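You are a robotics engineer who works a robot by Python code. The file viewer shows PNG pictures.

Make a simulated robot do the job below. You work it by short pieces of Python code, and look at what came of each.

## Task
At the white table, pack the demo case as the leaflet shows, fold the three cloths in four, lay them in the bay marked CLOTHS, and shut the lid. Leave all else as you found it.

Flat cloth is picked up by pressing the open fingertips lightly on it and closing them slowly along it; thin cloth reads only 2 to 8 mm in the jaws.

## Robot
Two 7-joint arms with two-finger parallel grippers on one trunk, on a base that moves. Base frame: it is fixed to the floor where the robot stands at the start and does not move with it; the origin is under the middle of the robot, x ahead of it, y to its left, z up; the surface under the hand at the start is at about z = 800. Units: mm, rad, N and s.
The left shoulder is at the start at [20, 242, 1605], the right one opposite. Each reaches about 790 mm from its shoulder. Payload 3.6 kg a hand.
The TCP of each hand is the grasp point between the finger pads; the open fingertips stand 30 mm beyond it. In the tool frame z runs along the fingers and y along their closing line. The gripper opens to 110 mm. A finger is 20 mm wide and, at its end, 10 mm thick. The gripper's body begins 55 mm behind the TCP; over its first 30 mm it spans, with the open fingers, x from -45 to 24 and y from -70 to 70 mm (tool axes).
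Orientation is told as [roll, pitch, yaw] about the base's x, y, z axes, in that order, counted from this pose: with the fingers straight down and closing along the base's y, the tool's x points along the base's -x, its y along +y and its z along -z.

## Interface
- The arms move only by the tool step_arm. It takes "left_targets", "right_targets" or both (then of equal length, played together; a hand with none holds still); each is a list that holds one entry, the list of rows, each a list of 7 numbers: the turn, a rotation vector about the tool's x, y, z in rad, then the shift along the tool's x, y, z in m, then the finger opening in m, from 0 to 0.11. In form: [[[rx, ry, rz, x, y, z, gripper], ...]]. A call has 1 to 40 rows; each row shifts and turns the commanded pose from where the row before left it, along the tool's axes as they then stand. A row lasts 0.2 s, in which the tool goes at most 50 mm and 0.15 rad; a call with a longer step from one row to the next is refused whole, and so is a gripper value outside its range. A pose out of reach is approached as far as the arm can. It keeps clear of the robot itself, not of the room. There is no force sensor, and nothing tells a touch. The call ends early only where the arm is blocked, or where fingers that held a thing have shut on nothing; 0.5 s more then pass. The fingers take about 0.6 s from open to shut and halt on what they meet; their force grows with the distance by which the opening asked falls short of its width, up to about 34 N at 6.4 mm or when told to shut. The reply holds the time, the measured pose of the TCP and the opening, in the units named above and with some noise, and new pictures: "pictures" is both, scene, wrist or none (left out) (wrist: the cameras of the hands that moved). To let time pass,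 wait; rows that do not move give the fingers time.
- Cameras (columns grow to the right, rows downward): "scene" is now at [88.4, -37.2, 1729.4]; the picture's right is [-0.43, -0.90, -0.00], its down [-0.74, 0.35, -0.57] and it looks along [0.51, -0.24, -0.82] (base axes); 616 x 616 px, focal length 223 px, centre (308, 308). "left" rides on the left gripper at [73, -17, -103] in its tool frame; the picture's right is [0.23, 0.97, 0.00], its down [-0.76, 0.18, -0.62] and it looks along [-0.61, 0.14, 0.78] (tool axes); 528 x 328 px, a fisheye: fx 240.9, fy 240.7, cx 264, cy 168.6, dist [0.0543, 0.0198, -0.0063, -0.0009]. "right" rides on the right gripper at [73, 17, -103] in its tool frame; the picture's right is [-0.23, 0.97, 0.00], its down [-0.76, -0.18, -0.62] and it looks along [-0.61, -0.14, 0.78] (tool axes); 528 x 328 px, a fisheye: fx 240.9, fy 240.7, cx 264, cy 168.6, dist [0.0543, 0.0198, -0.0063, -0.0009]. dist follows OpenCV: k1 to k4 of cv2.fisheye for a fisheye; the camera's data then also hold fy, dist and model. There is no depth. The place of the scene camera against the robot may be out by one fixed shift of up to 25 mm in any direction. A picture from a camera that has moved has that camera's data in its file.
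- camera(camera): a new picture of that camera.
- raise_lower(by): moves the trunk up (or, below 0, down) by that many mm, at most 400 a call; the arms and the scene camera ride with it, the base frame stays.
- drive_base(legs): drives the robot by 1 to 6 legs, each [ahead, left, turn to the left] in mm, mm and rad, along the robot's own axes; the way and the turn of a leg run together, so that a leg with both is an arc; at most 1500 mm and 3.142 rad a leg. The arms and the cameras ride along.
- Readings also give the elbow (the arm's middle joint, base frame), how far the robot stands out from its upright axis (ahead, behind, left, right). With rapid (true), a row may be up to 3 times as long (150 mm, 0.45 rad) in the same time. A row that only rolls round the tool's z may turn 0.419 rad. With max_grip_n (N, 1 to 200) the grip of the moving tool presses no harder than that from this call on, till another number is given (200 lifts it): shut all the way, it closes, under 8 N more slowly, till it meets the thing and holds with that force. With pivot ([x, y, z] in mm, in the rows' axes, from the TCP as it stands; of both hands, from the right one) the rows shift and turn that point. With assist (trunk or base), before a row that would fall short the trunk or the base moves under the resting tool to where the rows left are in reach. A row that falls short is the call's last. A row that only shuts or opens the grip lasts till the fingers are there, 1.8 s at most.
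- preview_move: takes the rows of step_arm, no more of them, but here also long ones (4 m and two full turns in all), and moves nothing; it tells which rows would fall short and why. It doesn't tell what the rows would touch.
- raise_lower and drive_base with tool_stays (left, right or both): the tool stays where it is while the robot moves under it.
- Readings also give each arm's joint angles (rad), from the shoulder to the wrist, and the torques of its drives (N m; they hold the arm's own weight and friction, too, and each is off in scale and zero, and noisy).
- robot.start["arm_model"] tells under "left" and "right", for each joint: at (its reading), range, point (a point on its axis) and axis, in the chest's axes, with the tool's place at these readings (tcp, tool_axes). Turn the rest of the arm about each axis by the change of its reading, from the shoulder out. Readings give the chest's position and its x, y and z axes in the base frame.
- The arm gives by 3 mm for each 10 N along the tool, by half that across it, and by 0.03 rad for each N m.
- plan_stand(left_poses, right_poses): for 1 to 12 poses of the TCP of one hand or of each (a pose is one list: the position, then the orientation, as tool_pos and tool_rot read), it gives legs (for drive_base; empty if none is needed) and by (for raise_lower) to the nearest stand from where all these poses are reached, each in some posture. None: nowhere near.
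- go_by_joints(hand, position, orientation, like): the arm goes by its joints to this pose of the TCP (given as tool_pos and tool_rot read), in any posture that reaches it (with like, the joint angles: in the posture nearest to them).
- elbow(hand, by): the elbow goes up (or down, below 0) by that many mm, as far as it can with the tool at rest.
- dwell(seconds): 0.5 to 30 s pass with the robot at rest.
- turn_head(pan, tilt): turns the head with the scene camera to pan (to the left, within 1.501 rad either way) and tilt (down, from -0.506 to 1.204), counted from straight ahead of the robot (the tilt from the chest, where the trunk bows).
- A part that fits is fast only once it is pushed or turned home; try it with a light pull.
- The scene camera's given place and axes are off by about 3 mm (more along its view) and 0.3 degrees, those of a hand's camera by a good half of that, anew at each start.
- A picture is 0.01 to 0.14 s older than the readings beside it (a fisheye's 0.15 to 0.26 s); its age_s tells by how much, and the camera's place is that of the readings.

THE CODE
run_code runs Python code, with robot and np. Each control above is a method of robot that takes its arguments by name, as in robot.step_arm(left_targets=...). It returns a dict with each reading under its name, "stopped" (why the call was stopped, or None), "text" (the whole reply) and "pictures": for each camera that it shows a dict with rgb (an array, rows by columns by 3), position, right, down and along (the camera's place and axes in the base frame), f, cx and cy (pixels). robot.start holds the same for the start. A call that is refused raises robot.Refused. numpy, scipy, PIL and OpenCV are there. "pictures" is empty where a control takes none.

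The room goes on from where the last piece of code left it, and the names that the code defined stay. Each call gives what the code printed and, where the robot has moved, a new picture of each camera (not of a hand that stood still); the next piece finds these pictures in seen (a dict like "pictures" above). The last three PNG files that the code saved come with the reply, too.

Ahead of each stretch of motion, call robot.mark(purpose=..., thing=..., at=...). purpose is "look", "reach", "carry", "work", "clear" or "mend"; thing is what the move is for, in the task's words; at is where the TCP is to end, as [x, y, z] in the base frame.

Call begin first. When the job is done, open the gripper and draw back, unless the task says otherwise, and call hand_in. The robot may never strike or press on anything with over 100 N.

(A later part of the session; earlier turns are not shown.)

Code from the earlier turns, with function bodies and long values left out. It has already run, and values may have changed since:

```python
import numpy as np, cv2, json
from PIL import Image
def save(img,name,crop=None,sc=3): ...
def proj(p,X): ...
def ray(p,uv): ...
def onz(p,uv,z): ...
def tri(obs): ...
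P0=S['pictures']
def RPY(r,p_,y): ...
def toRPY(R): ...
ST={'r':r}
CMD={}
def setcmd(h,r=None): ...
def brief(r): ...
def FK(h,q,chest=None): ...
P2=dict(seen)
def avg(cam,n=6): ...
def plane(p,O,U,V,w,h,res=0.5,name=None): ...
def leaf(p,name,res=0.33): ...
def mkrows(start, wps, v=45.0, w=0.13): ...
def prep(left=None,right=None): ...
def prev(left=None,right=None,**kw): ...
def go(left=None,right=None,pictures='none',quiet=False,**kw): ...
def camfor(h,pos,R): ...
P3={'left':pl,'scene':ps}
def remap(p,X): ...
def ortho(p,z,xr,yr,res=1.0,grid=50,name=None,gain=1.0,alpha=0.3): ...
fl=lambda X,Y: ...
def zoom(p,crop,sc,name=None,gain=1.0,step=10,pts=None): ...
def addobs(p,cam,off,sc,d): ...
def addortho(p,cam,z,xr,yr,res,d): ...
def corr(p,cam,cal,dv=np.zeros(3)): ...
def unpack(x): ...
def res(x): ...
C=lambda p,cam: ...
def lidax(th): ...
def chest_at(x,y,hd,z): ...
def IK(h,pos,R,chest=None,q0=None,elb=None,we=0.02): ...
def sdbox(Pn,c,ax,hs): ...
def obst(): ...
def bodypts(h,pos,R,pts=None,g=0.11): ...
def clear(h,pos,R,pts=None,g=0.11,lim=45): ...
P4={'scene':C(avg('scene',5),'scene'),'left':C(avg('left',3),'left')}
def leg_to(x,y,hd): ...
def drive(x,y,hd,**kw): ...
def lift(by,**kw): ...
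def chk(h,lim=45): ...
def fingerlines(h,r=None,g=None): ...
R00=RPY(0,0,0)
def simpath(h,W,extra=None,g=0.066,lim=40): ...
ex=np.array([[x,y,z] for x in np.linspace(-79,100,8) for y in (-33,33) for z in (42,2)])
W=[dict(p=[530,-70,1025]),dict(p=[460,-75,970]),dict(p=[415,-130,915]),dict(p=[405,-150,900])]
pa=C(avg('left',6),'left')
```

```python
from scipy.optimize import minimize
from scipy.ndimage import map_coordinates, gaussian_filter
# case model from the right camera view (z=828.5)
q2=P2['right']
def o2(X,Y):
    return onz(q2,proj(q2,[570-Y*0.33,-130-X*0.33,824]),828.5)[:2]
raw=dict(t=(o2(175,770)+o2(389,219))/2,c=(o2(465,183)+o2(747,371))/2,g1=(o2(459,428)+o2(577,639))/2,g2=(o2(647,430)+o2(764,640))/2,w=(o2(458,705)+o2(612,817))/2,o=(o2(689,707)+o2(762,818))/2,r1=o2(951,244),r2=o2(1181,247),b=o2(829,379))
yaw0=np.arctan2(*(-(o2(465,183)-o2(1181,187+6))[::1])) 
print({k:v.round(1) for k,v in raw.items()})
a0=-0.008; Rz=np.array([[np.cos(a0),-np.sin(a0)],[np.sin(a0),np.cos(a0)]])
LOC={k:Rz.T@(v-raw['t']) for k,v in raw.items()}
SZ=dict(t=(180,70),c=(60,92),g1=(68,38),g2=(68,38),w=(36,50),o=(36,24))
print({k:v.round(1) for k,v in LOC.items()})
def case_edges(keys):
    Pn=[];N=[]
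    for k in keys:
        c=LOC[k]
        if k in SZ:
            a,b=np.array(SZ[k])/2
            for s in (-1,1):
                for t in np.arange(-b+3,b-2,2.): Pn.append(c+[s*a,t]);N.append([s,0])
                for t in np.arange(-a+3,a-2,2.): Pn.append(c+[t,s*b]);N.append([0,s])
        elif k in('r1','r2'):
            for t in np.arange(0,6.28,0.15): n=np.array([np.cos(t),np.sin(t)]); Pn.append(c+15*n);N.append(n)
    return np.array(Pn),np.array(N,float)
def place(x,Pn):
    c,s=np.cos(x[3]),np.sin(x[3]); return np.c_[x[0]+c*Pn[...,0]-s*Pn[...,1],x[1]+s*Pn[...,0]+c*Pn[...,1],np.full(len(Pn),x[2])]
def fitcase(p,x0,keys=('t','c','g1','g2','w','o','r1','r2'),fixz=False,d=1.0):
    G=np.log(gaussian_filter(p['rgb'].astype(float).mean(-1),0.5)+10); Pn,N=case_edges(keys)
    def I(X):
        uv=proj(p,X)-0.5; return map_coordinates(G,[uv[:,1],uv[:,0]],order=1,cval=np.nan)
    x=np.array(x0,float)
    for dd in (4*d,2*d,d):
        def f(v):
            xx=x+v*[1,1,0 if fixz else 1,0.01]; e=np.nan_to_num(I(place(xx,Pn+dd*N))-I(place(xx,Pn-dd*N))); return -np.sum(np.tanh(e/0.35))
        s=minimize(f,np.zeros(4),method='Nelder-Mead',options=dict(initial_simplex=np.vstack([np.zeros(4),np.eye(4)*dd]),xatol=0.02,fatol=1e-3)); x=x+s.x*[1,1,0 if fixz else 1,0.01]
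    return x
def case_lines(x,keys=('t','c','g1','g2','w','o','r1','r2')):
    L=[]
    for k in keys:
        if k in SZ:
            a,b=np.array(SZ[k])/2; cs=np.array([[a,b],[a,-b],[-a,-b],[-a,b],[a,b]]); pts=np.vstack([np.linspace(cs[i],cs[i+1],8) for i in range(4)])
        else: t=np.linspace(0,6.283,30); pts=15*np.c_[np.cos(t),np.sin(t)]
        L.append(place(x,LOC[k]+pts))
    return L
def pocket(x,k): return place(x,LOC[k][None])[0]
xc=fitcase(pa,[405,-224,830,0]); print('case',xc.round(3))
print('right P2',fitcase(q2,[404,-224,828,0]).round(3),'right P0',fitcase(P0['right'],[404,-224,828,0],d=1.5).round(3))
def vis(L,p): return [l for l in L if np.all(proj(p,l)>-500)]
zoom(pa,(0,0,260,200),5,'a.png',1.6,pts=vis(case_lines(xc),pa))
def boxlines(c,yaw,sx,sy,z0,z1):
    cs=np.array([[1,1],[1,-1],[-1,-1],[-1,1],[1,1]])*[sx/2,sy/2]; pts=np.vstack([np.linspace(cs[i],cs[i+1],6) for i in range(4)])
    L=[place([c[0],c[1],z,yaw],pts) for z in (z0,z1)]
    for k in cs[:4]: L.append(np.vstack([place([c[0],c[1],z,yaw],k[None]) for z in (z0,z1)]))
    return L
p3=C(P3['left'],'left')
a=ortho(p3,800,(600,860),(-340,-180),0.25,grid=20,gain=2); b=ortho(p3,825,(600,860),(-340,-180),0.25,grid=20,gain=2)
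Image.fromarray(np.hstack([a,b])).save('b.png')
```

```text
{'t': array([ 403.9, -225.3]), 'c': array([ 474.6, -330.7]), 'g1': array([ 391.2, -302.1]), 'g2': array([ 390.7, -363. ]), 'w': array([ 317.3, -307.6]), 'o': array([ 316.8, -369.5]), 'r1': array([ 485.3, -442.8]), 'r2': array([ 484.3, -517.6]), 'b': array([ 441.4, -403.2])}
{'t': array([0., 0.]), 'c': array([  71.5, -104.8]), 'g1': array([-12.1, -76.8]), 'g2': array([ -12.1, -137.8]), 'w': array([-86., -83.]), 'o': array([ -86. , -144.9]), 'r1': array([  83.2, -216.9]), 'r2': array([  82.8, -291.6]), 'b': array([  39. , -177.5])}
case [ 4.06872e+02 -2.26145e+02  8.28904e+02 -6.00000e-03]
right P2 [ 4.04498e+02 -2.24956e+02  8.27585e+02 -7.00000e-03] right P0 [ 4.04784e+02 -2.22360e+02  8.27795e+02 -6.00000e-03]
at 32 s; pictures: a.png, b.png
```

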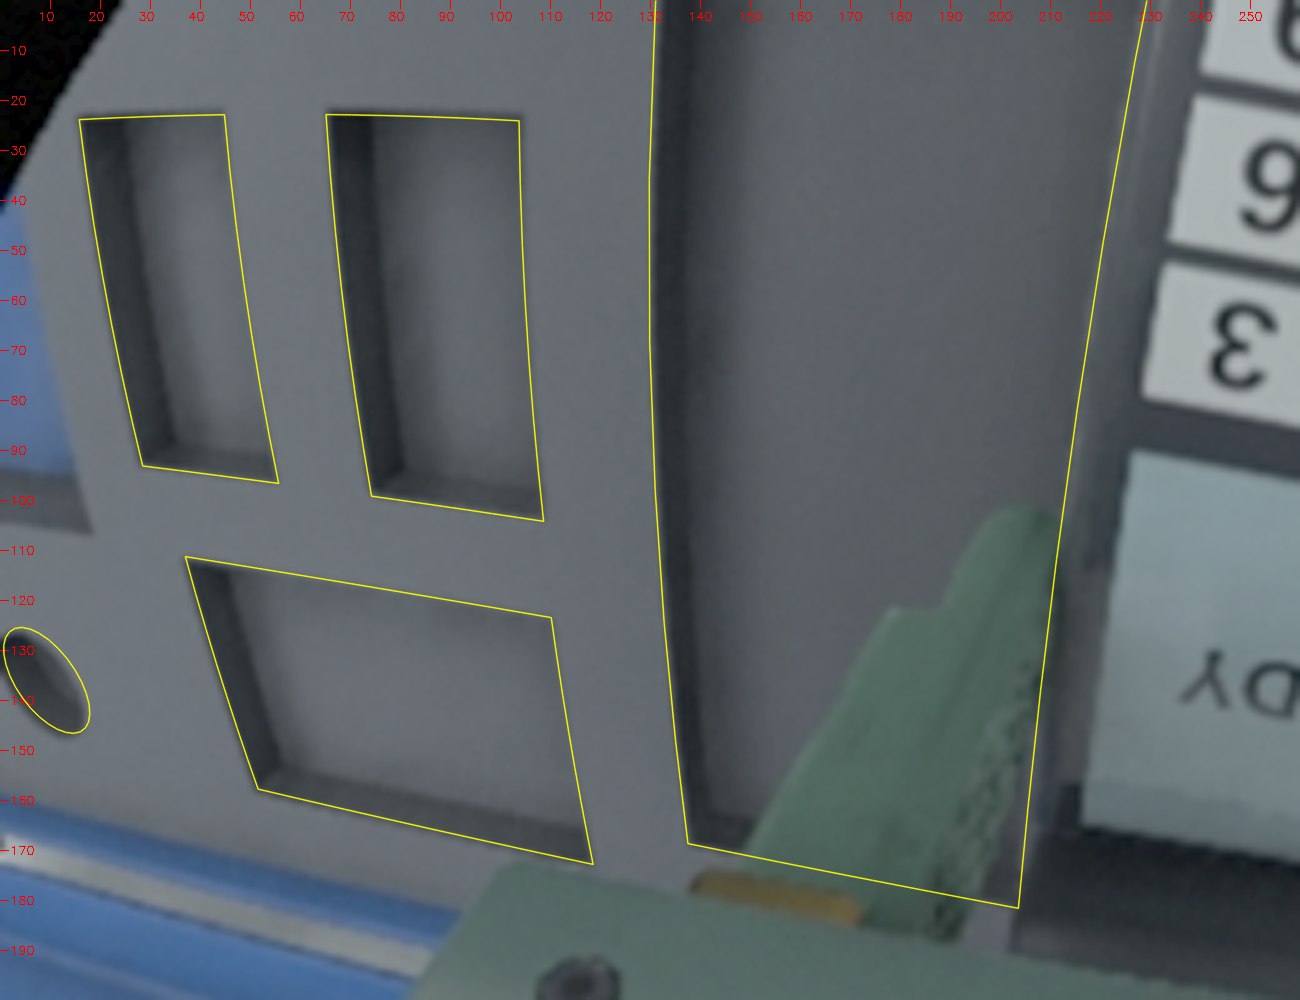

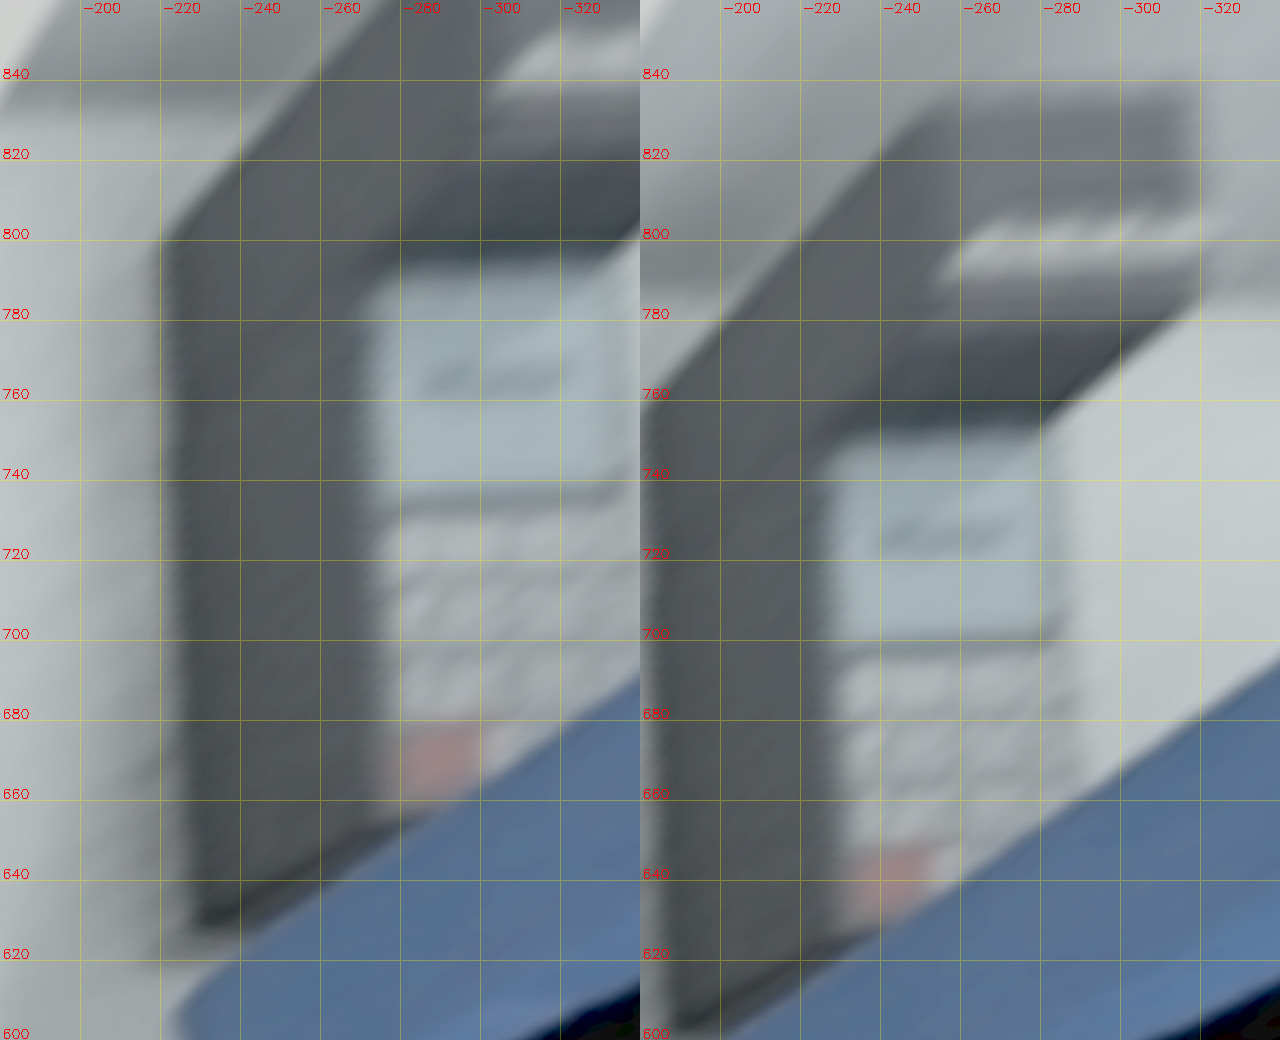

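```python
Rc=RPY(0,0,-0.006)
r=go(left=[dict(p=[416,-215,893],R=Rc,v=35),dict(p=[418,-226.2,877],v=20)])
pb=C(avg('left',6),'left'); xc2=fitcase(pb,xc,keys=('c','g1','g2','r1')); print(xc2.round(3))
a=ortho(pb,xc2[2],(320,540),(-400,-120),0.25,grid=20,name='b.png',gain=1.6)
zoom(pb,(0,0,528,220),3,'a.png',1.6,pts=vis(case_lines(xc2),pb),step=20)
```

```text
left [ 418.  -226.3  878.1] [ 0.     0.    -0.009] err [ 0.  -0.1  1.1] [-0.     0.    -0.003] op 65.8 q [ 0.19  0.87 -1.23  1.91  0.86 -1.37  2.74] el [ 589.  -38. 1207.]
[ 4.06887e+02 -2.23287e+02  8.29759e+02 -5.00000e-03]
at 33 s; pictures: scene, left, b.png, a.png
```

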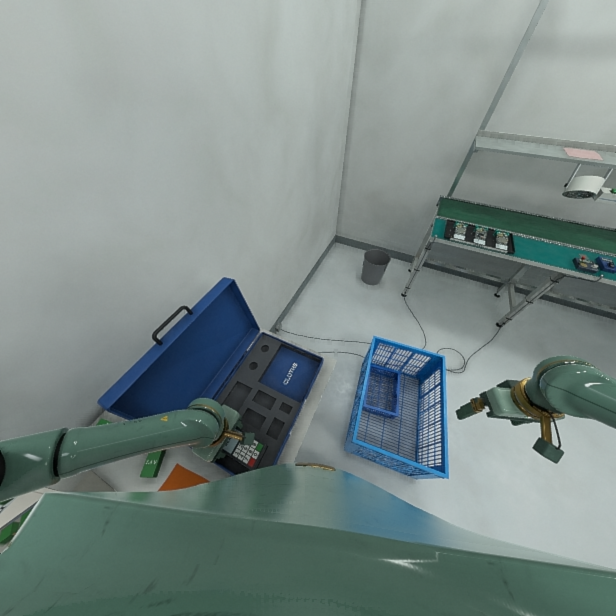

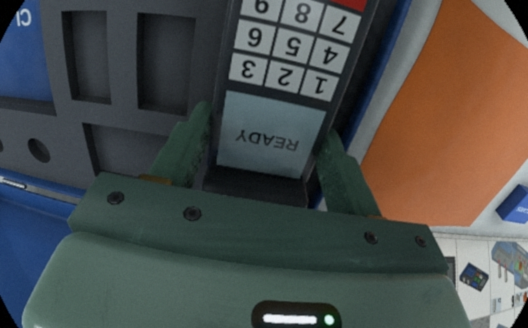

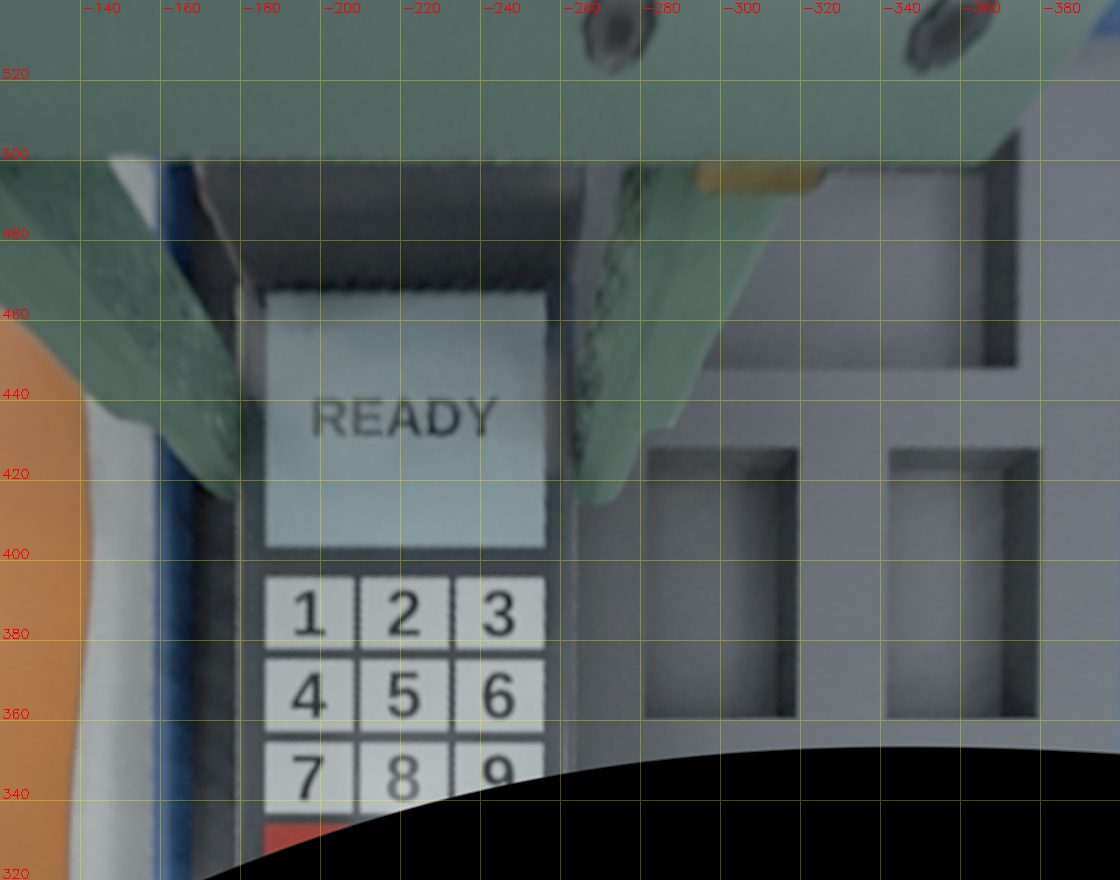

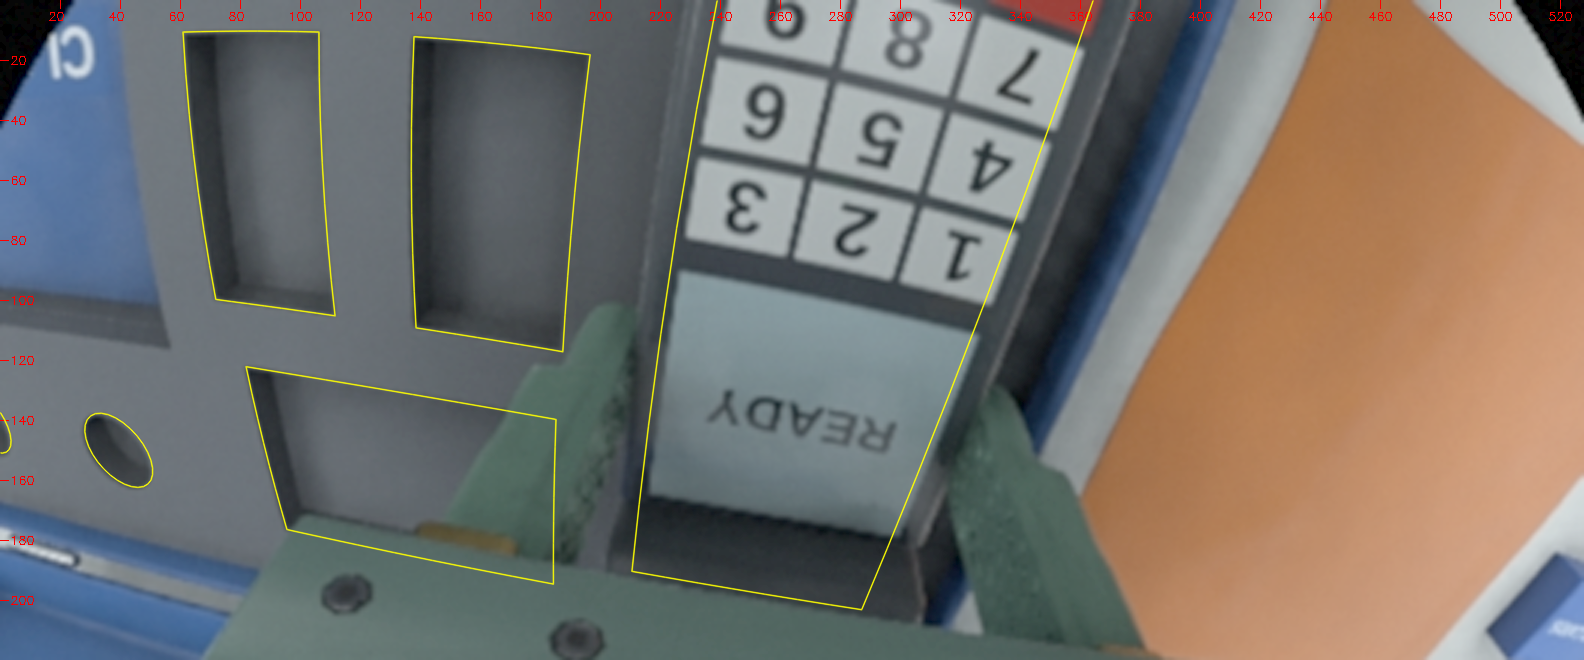

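```python
r=go(left=[dict(p=[418,-223.8,873],R=RPY(0,0,-0.008),v=5)])
t0=np.array(r['left_joint torques'])
r=go(left=[dict(p=[418,-223.8,866],v=4)]); print(np.array(r['left_joint torques'])-t0)
pc=C(avg('left',3),'left')
a=zoom(pb,(150,0,400,220),3,None,1.5); b=zoom(pc,(150,0,400,220),3,None,1.5); Image.fromarray(np.hstack([a,b])).save('a.png')
sc=C(avg('scene',8),'scene'); zoom(sc,(190,400,310,490),10,'b.png',1.5)
```

```text
left [ 417.8 -223.4  873.9] [ 0.     0.    -0.009] err [-0.2  0.4  0.9] [-0.     0.    -0.001] op 65.8 q [ 0.19  0.86 -1.23  1.9   0.85 -1.36  2.74] el [ 588.  -36. 1206.]
left [ 418.1 -223.7  867.4] [ 0.     0.002 -0.009] err [0.1 0.1 1.4] [ 0.     0.002 -0.001] op 65.8 q [ 0.18  0.85 -1.23  1.87  0.84 -1.34  2.72] el [ 585.  -37. 1203.]
[-0.52 -0.6   0.24 -0.16  0.01 -0.25  0.01]
at 34 s; pictures: scene, left, a.png, b.png
```

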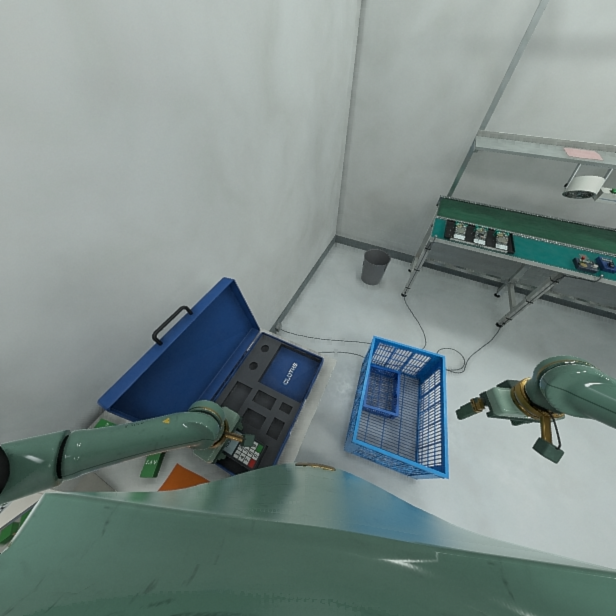

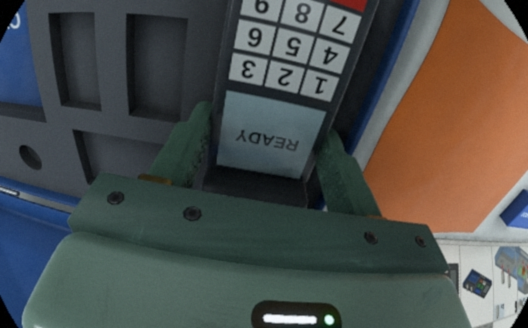

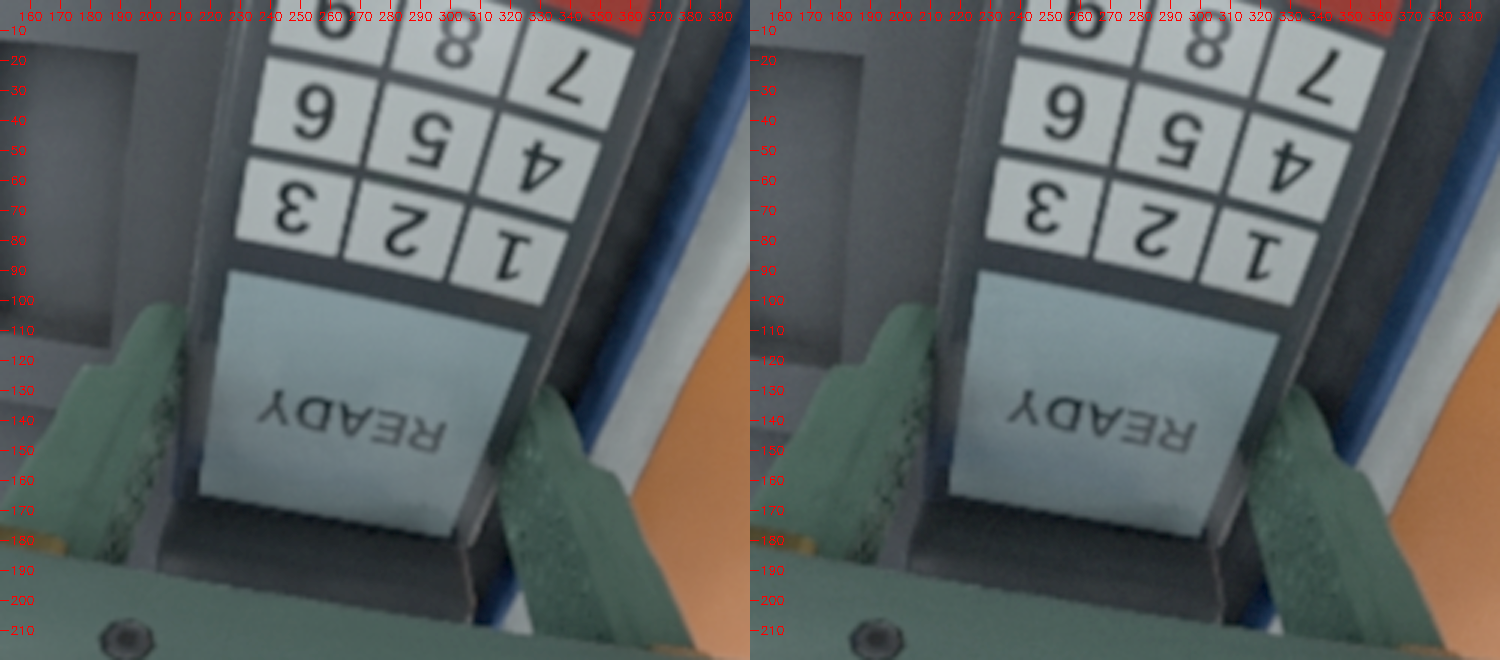

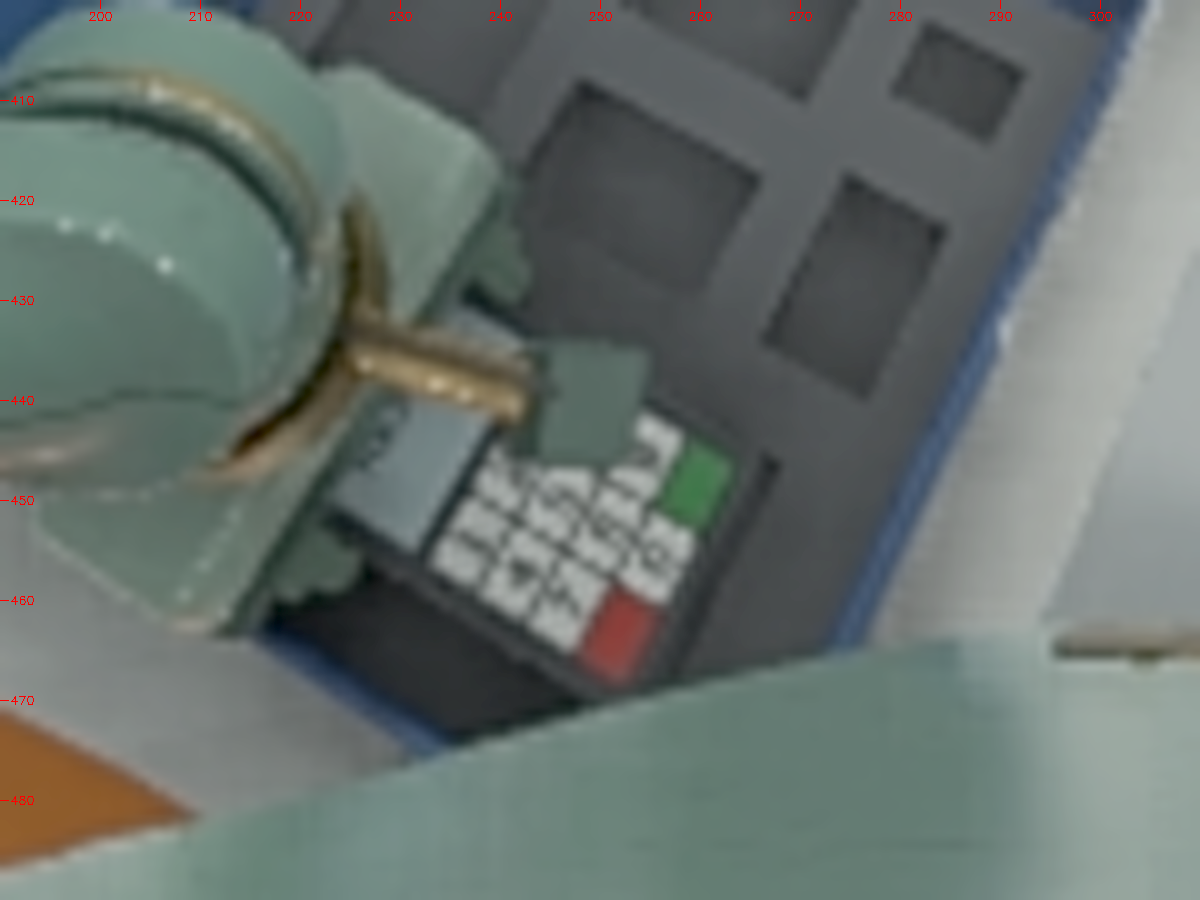

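```python
r=go(left=[dict(p=[418,-223.8,861],v=3)]); print(np.array(r['left_joint torques'])-t0)
pc=C(avg('left',3),'left')
a=zoom(pb,(150,0,400,220),3,None,1.5); b=zoom(pc,(150,0,400,220),3,None,1.5); Image.fromarray(np.hstack([a,b])).save('a.png')
sc=C(avg('scene',8),'scene'); zoom(sc,(190,400,310,490),10,'b.png',1.5)
print(fitcase(pc,xc2,keys=('c','g1','g2','r1')).round(3))
```

```text
left [ 417.9 -222.9  862.4] [ 0.     0.    -0.009] err [-0.1  0.9  1.4] [-0.     0.    -0.001] op 65.8 q [ 0.18  0.84 -1.24  1.85  0.82 -1.32  2.71] el [ 583.  -37. 1201.]
[-0.09 -0.82  0.15 -0.06  0.2   0.08 -0.06]
[ 4.06472e+02 -2.21031e+02  8.29190e+02 -6.00000e-03]
at 35 s; pictures: scene, left, a.png, b.png
```

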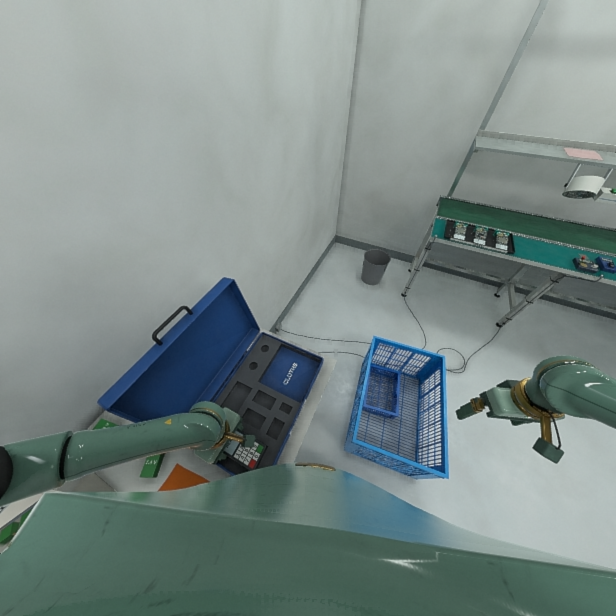

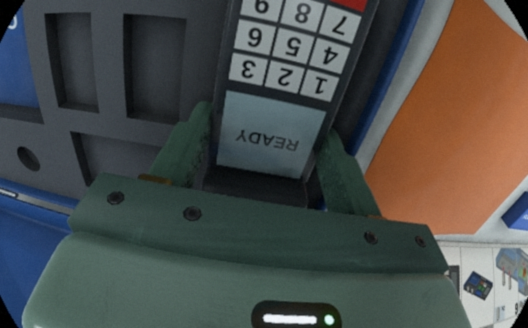

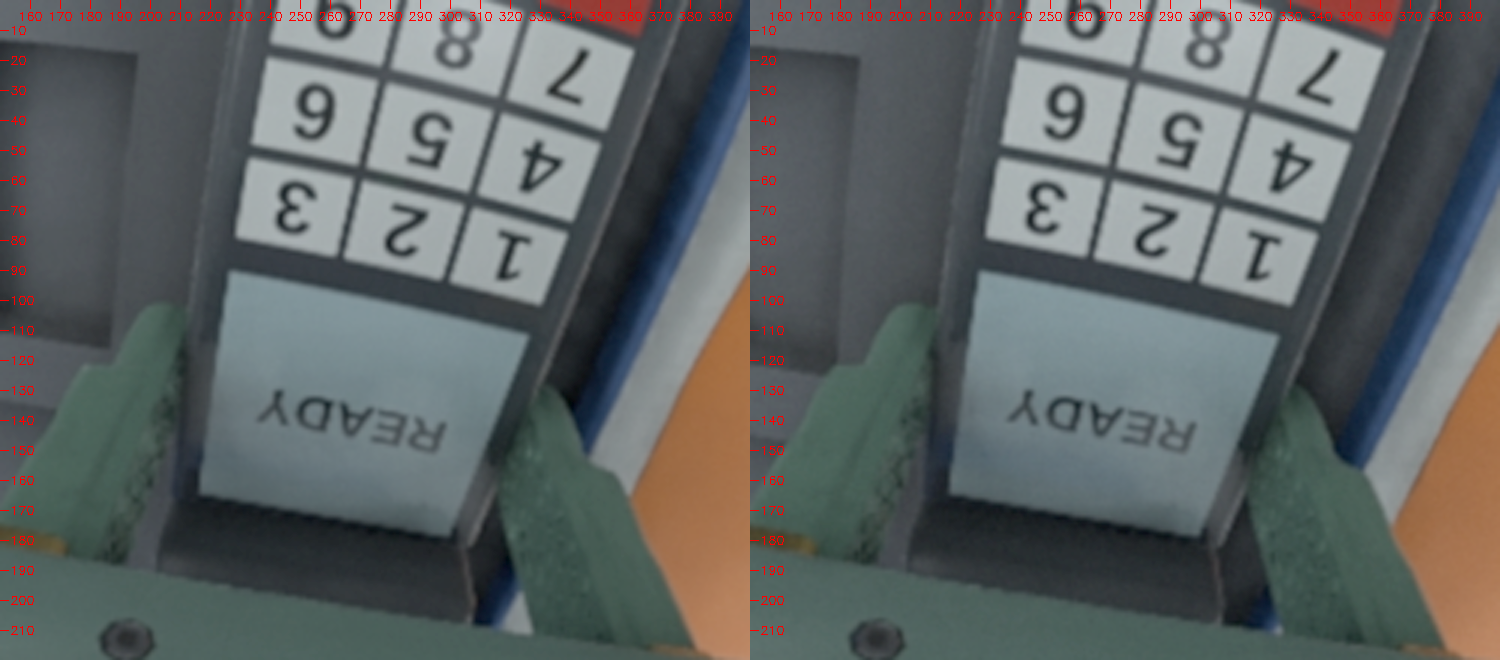

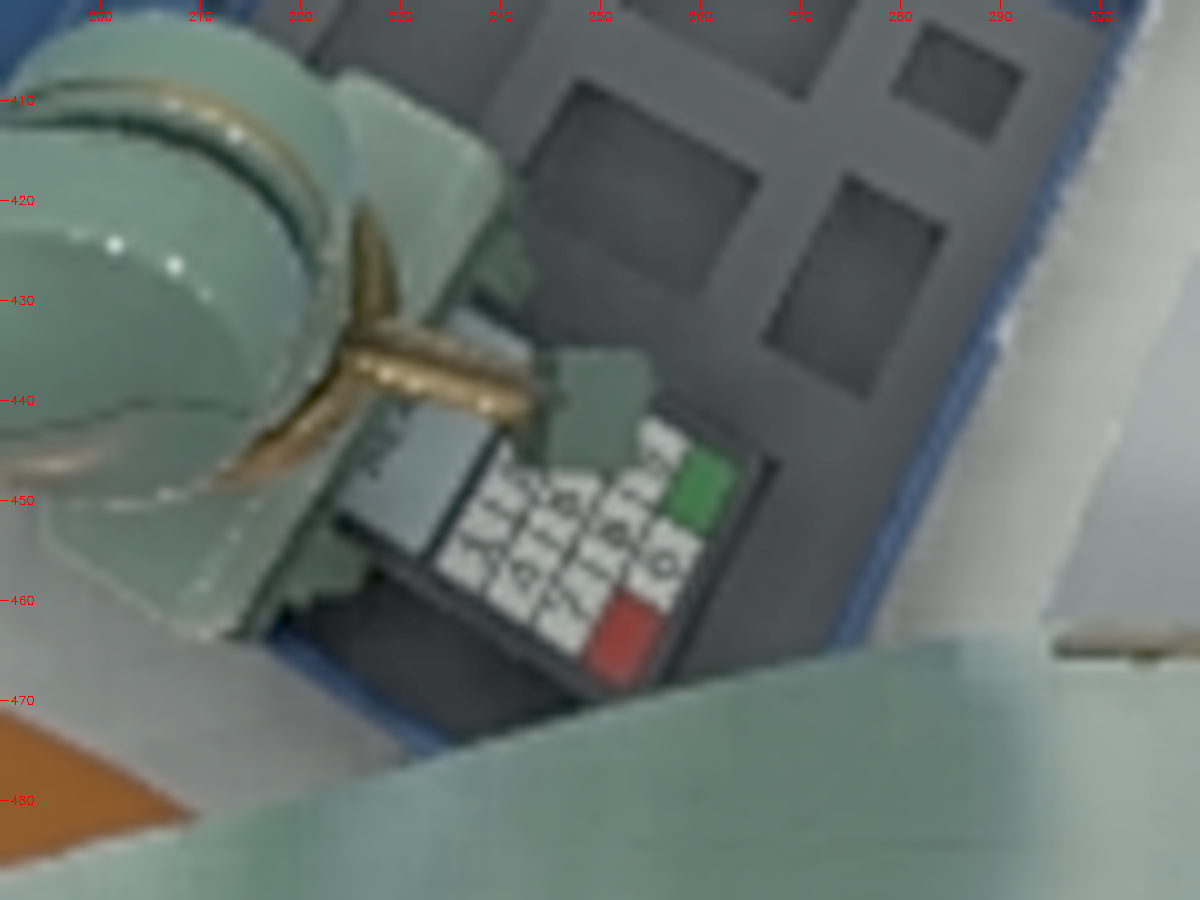

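```python
r=go(left=[dict(p=[418,-223.5,859],v=3)])
robot.mark(purpose="clear",thing="card terminal",at=[418,-223,920])
r=go(left=[dict(g=0.082,n=1),dict(n=1)])
pd=C(avg('left',3),'left')
a=zoom(pc,(150,0,400,220),3,None,1.5); b=zoom(pd,(150,0,400,220),3,None,1.5); Image.fromarray(np.hstack([a,b])).save('a.png')
W=[dict(p=[418,-220,910]),dict(p=[430,-120,950],g=0.1),dict(p=[440,60,960],g=0.11),dict(p=[445,212,945])]
prev(left=W); simpath('left',W,g=0.11)
```

```text
left [ 418.  -223.3  860.1] [ 0.     0.    -0.009] err [0.  0.2 1.1] [-0.     0.    -0.001] op 65.8 q [ 0.18  0.84 -1.24  1.84  0.82 -1.32  2.71] el [ 582.  -38. 1200.]
left [ 417.5 -222.9  860.1] [ 0.002  0.    -0.009] err [-0.5  0.6  1.1] [ 0.002 -0.    -0.001] op 81.7 q [ 0.18  0.84 -1.24  1.84  0.82 -1.32  2.71] el [ 582.  -38. 1200.]
14 rows: left hand would fall short: row 10, 11, 12, 13, 14 (row 10: joint 1, 7 at its end (1 is at the shoulder); short by 13.0 mm and 0.0 rad; another posture of the arm reaches the last pose; with assist the robot looks for a place from which the rows are in reach)
[ 418. -222.  884.] 0.0 [ 0.2  0.9 -1.2  1.9  0.9 -1.4  2.8] [ 592.  -34. 1210.] [(16, 'fing', 'case')]
[ 418. -220.  910.] 0.0 [ 0.2  0.9 -1.2  2.   0.9 -1.5  2.8] [ 601.  -31. 1221.] []
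[ 422. -187.  923.] 0.0 [ 0.1  1.  -1.2  2.1  0.8 -1.4  2.8] [ 613.  -10. 1240.] []
[ 426. -153.  937.] 0.0 [ 0.1  1.1 -1.2  2.2  0.8 -1.4  2.9] [ 624.    8. 1263.] []
[ 430. -120.  950.] 0.0 [-0.   1.2 -1.3  2.3  0.7 -1.3  2.9] [ 633.   24. 1288.] []
[432. -84. 952.] 0.0 [-0.1  1.3 -1.3  2.3  0.5 -1.3  3. ] [ 637.   36. 1307.] []
[434. -48. 954.] 0.0 [-0.3  1.3 -1.2  2.3  0.4 -1.2  3. ] [ 637.   53. 1323.] []
[436. -12. 956.] 0.0 [-0.6  1.3 -1.   2.3  0.2 -1.1  3. ] [ 632.   75. 1340.] []
[438.  24. 958.] 0.0 [-1.   1.3 -0.7  2.3  0.1 -1.   3. ] [ 625.   97. 1357.] []
[440.  60. 960.] 7.7 [-1.2  1.3 -0.6  2.3 -0.  -1.   3. ] [ 619.  108. 1365.] []
[441.  98. 956.] 19.6 [-1.2  1.3 -0.7  2.2 -0.1 -0.9  3. ] [ 615.  114. 1364.] []
[442. 136. 952.] 30.5 [-1.2  1.3 -0.7  2.1 -0.1 -0.8  3. ] [ 611.  119. 1362.] []
[444. 174. 949.] 40.6 [-1.2  1.3 -0.8  2.  -0.2 -0.8  3. ] [ 605.  126. 1359.] []
[445. 212. 945.] 50.1 [-1.2  1.2 -0.8  1.9 -0.2 -0.7  3. ] [ 598.  133. 1356.] []
at 37 s; pictures: scene, left, a.png
```

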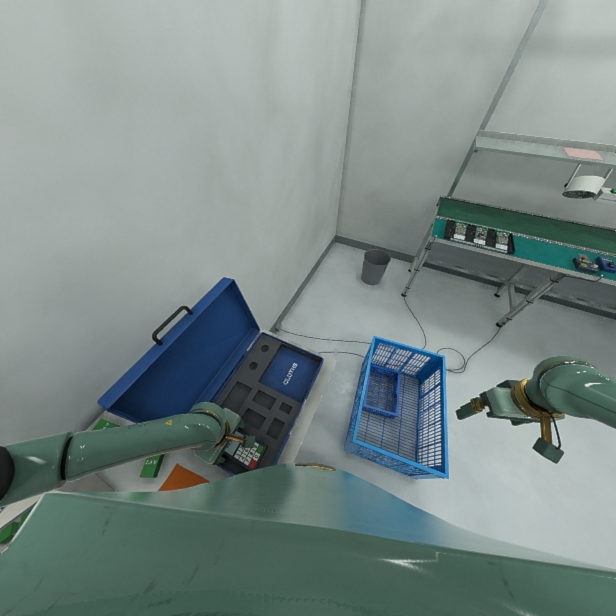

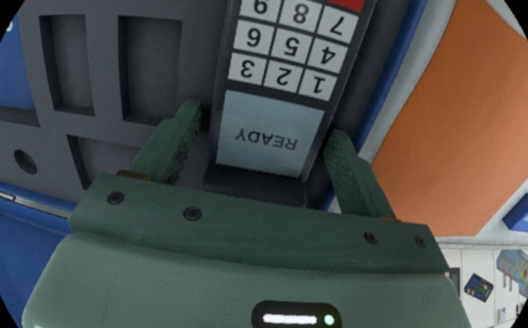

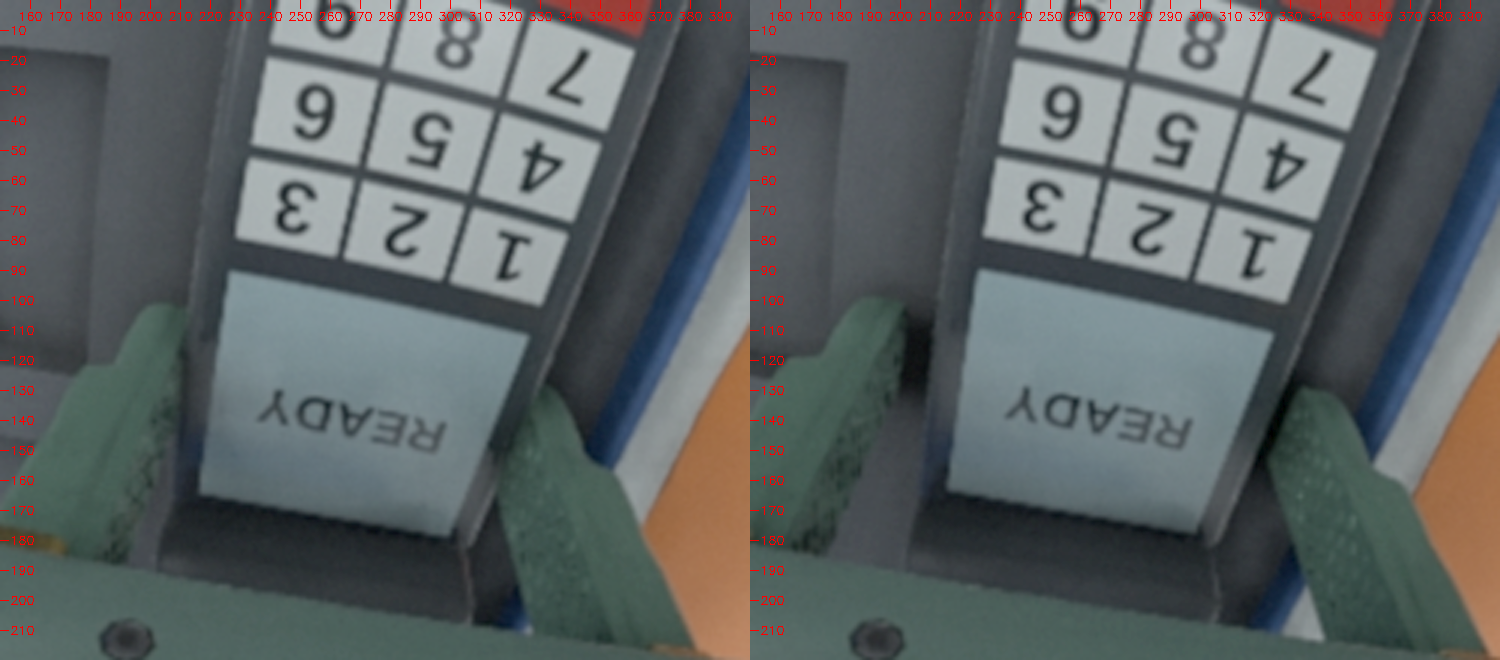

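```python
R90=RPY(0,0,np.pi/2)
W=[dict(p=[418,-220,910]),dict(p=[440,-100,940],R=RPY(0,0,0.5),g=0.085),dict(p=[452,60,940],R=RPY(0,0,1.2)),dict(p=[455,190,920],R=R90),dict(p=[457,213,845])]
prev(left=W); simpath('left',W,g=0.085)
for nm,p in (('P4scene',P4['scene']),('P0left',C(P0['left'],'left')),('P0right',C(P0['right'],'right'))):
    globals()['im_'+nm]=ortho(p,822,(400,520),(140,300),0.33,grid=20,gain=1.3)
Image.fromarray(np.hstack([im_P4scene,im_P0left,im_P0right])).save('a.png')
```

```text
17 rows: every row is in reach
[ 418. -222.  884.] 0.0 [ 0.2  0.9 -1.2  1.9  0.9 -1.4  2.8] [ 592.  -34. 1210.] [(16, 'fing', 'case')]
[ 418. -220.  910.] 0.0 [ 0.2  0.9 -1.2  2.   0.9 -1.5  2.8] [ 601.  -31. 1221.] []
[ 424. -190.  918.] 0.0 [ 0.1  1.  -1.2  2.1  0.8 -1.4  2.9] [ 609.   -9. 1236.] []
[ 429. -160.  925.] 0.0 [-0.1  1.  -1.   2.2  0.8 -1.4  3. ] [ 603.   31. 1245.] []
[ 434. -130.  932.] 0.0 [-0.5  1.  -0.7  2.2  0.7 -1.4  3. ] [ 584.   80. 1254.] []
[ 440. -100.  940.] 0.0 [-0.7  1.  -0.4  2.3  0.7 -1.4  3. ] [ 563.  121. 1270.] []
[442. -73. 940.] 0.0 [-0.9  0.9 -0.3  2.3  0.6 -1.3  3. ] [ 542.  151. 1283.] []
[444. -47. 940.] 0.0 [-1.1  0.8 -0.2  2.3  0.6 -1.2  3. ] [ 520.  176. 1298.] []
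[446. -20. 940.] 5.3 [-1.2  0.8 -0.1  2.3  0.6 -1.2  3. ] [ 497.  194. 1308.] []
[448.   7. 940.] 23.1 [-1.2  0.6 -0.   2.2  0.6 -1.2  3. ] [ 468.  203. 1300.] []
[450.  33. 940.] 0.0 [-1.2 -0.1  0.5  2.2  0.8 -1.3  2.2] [ 258.  190. 1279.] []
[452.  60. 940.] 0.0 [-1.2 -0.2  0.6  2.2  0.9 -1.3  2.1] [ 237.  182. 1281.] []
[453. 103. 933.] 0.0 [-1.2 -0.2  0.7  2.1  1.  -1.3  2. ] [ 223.  175. 1283.] []
[454. 147. 927.] 0.0 [-1.2 -0.2  0.8  2.   1.1 -1.2  2. ] [ 220.  175. 1285.] []
[455. 190. 920.] 0.0 [-1.2 -0.2  0.9  1.8  1.2 -1.1  1.9] [ 226.  178. 1286.] []
[456. 202. 882.] 0.0 [-1.1 -0.2  0.9  1.6  1.2 -1.1  1.8] [ 241.  173. 1264.] []
[457. 213. 845.] 0.0 [-1.  -0.1  0.8  1.5  1.2 -1.   1.7] [ 260.  166. 1242.] [(15, 'fing', 'table')]
at 37 s; pictures: scene, a.png
```

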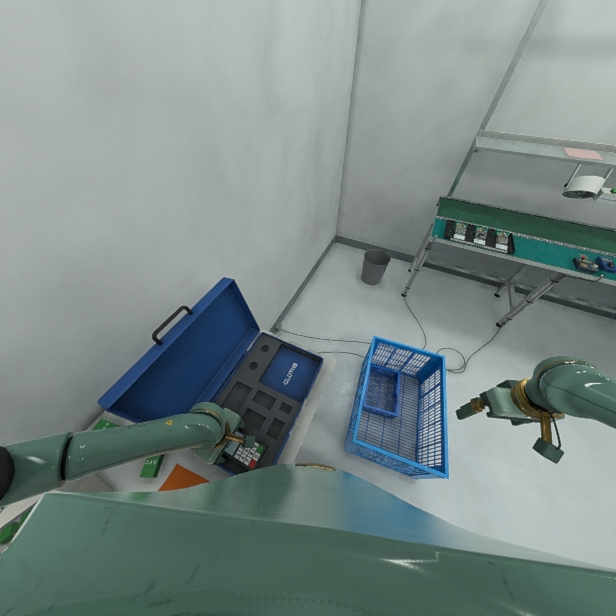

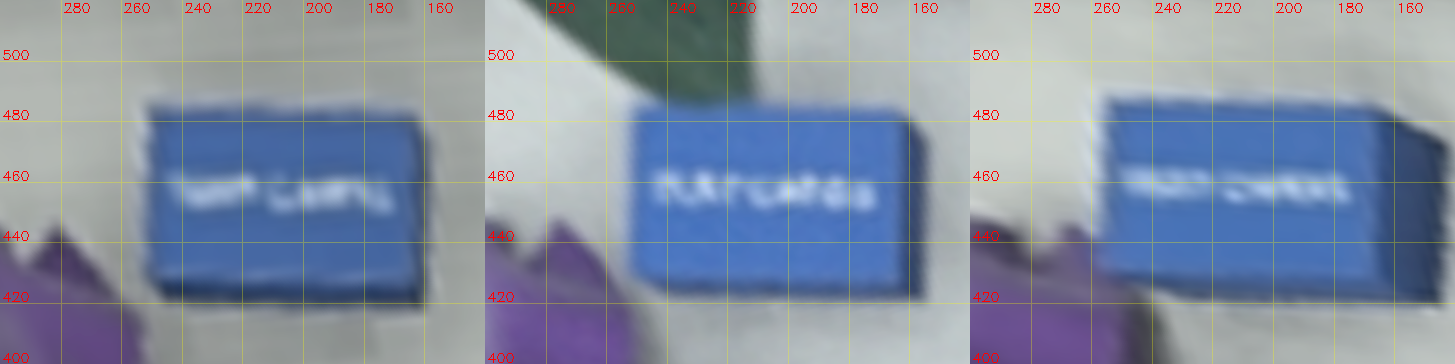

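```python
robot.mark(purpose="reach",thing="blue box of test cards",at=[456,207,842])
Rk=RPY(0,0,np.pi/2-0.025)
W=[dict(p=[418,-220,910]),dict(p=[440,-100,940],R=RPY(0,0,0.5),g=0.085),dict(p=[452,60,940],R=RPY(0,0,1.2)),dict(p=[456,195,910],R=Rk)]
r=go(left=W); chk('left')
pe=C(avg('left',5),'left')
ortho(pe,824,(380,540),(120,300),0.2,grid=20,name='a.png',gain=1.3)
sc=C(avg('scene',5),'scene'); zoom(sc,(170,370,330,490),8,'b.png',1.5)
```

```text
left [455.  195.7 911.2] [ 0.002 -0.002  1.55 ] err [-1.   0.7  1.2] [0.002 0.002 0.004] op 84.6 q [-1.13 -0.22  0.86  1.77  1.18 -1.13  1.88] el [ 230.  177. 1281.]
clear []
at 42 s; pictures: scene, left, a.png, b.png
```

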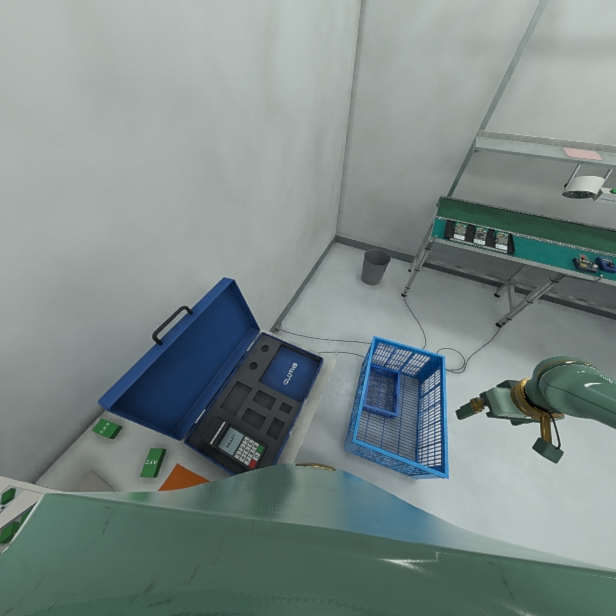

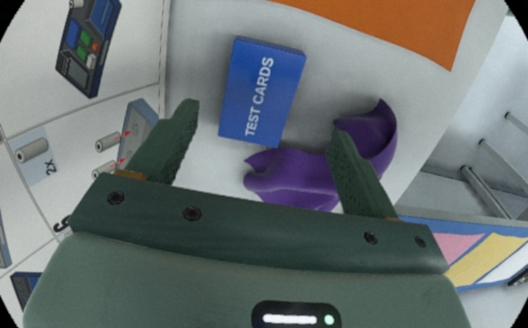

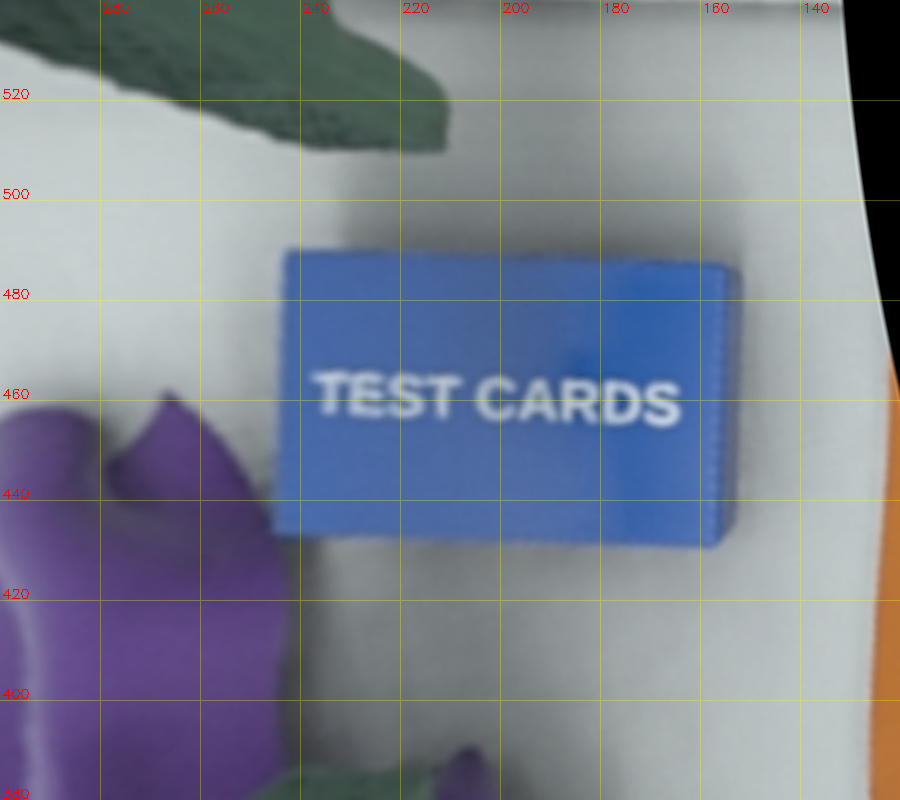

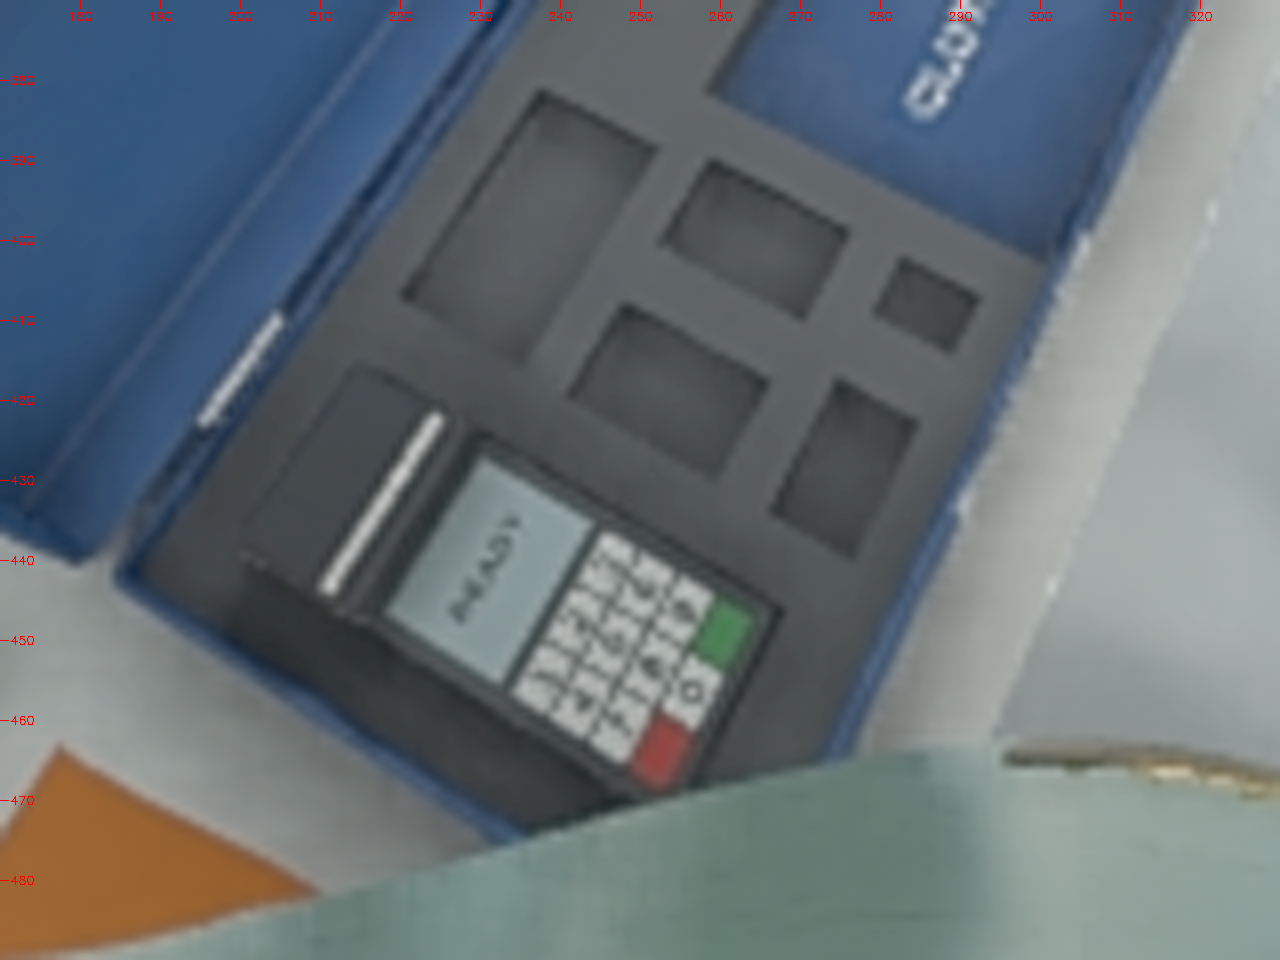

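```python
Rk=RPY(0,0,np.pi/2-0.029)
r=go(left=[dict(p=[460.5,199.5,870],R=Rk,g=0.08,v=25),dict(p=[460.5,199.5,843],v=15)])
r=go(left=[dict(g=0.0,n=1),dict(n=1)],max_grip_n=10)
pf=C(avg('left',4),'left'); rf=ST['r']
ortho(pf,825,(400,520),(140,270),0.15,grid=10,name='a.png',gain=1.3)
```

```text
left [460.2 200.7 843.3] [ 0.002 -0.002  1.541] err [-0.3  1.2  0.3] [ 0.002  0.002 -0.001] op 79.8 q [-0.98 -0.14  0.84  1.48  1.13 -0.99  1.74] el [ 260.  164. 1239.]
left [459.9 199.9 844.1] [-0.002 -0.004  1.541] err [-0.6  0.4  1.1] [ 0.004 -0.002 -0.001] op 57.7 q [-0.98 -0.14  0.84  1.48  1.13 -0.98  1.74] el [ 259.  163. 1240.]
at 46 s; pictures: scene, left, a.png
```

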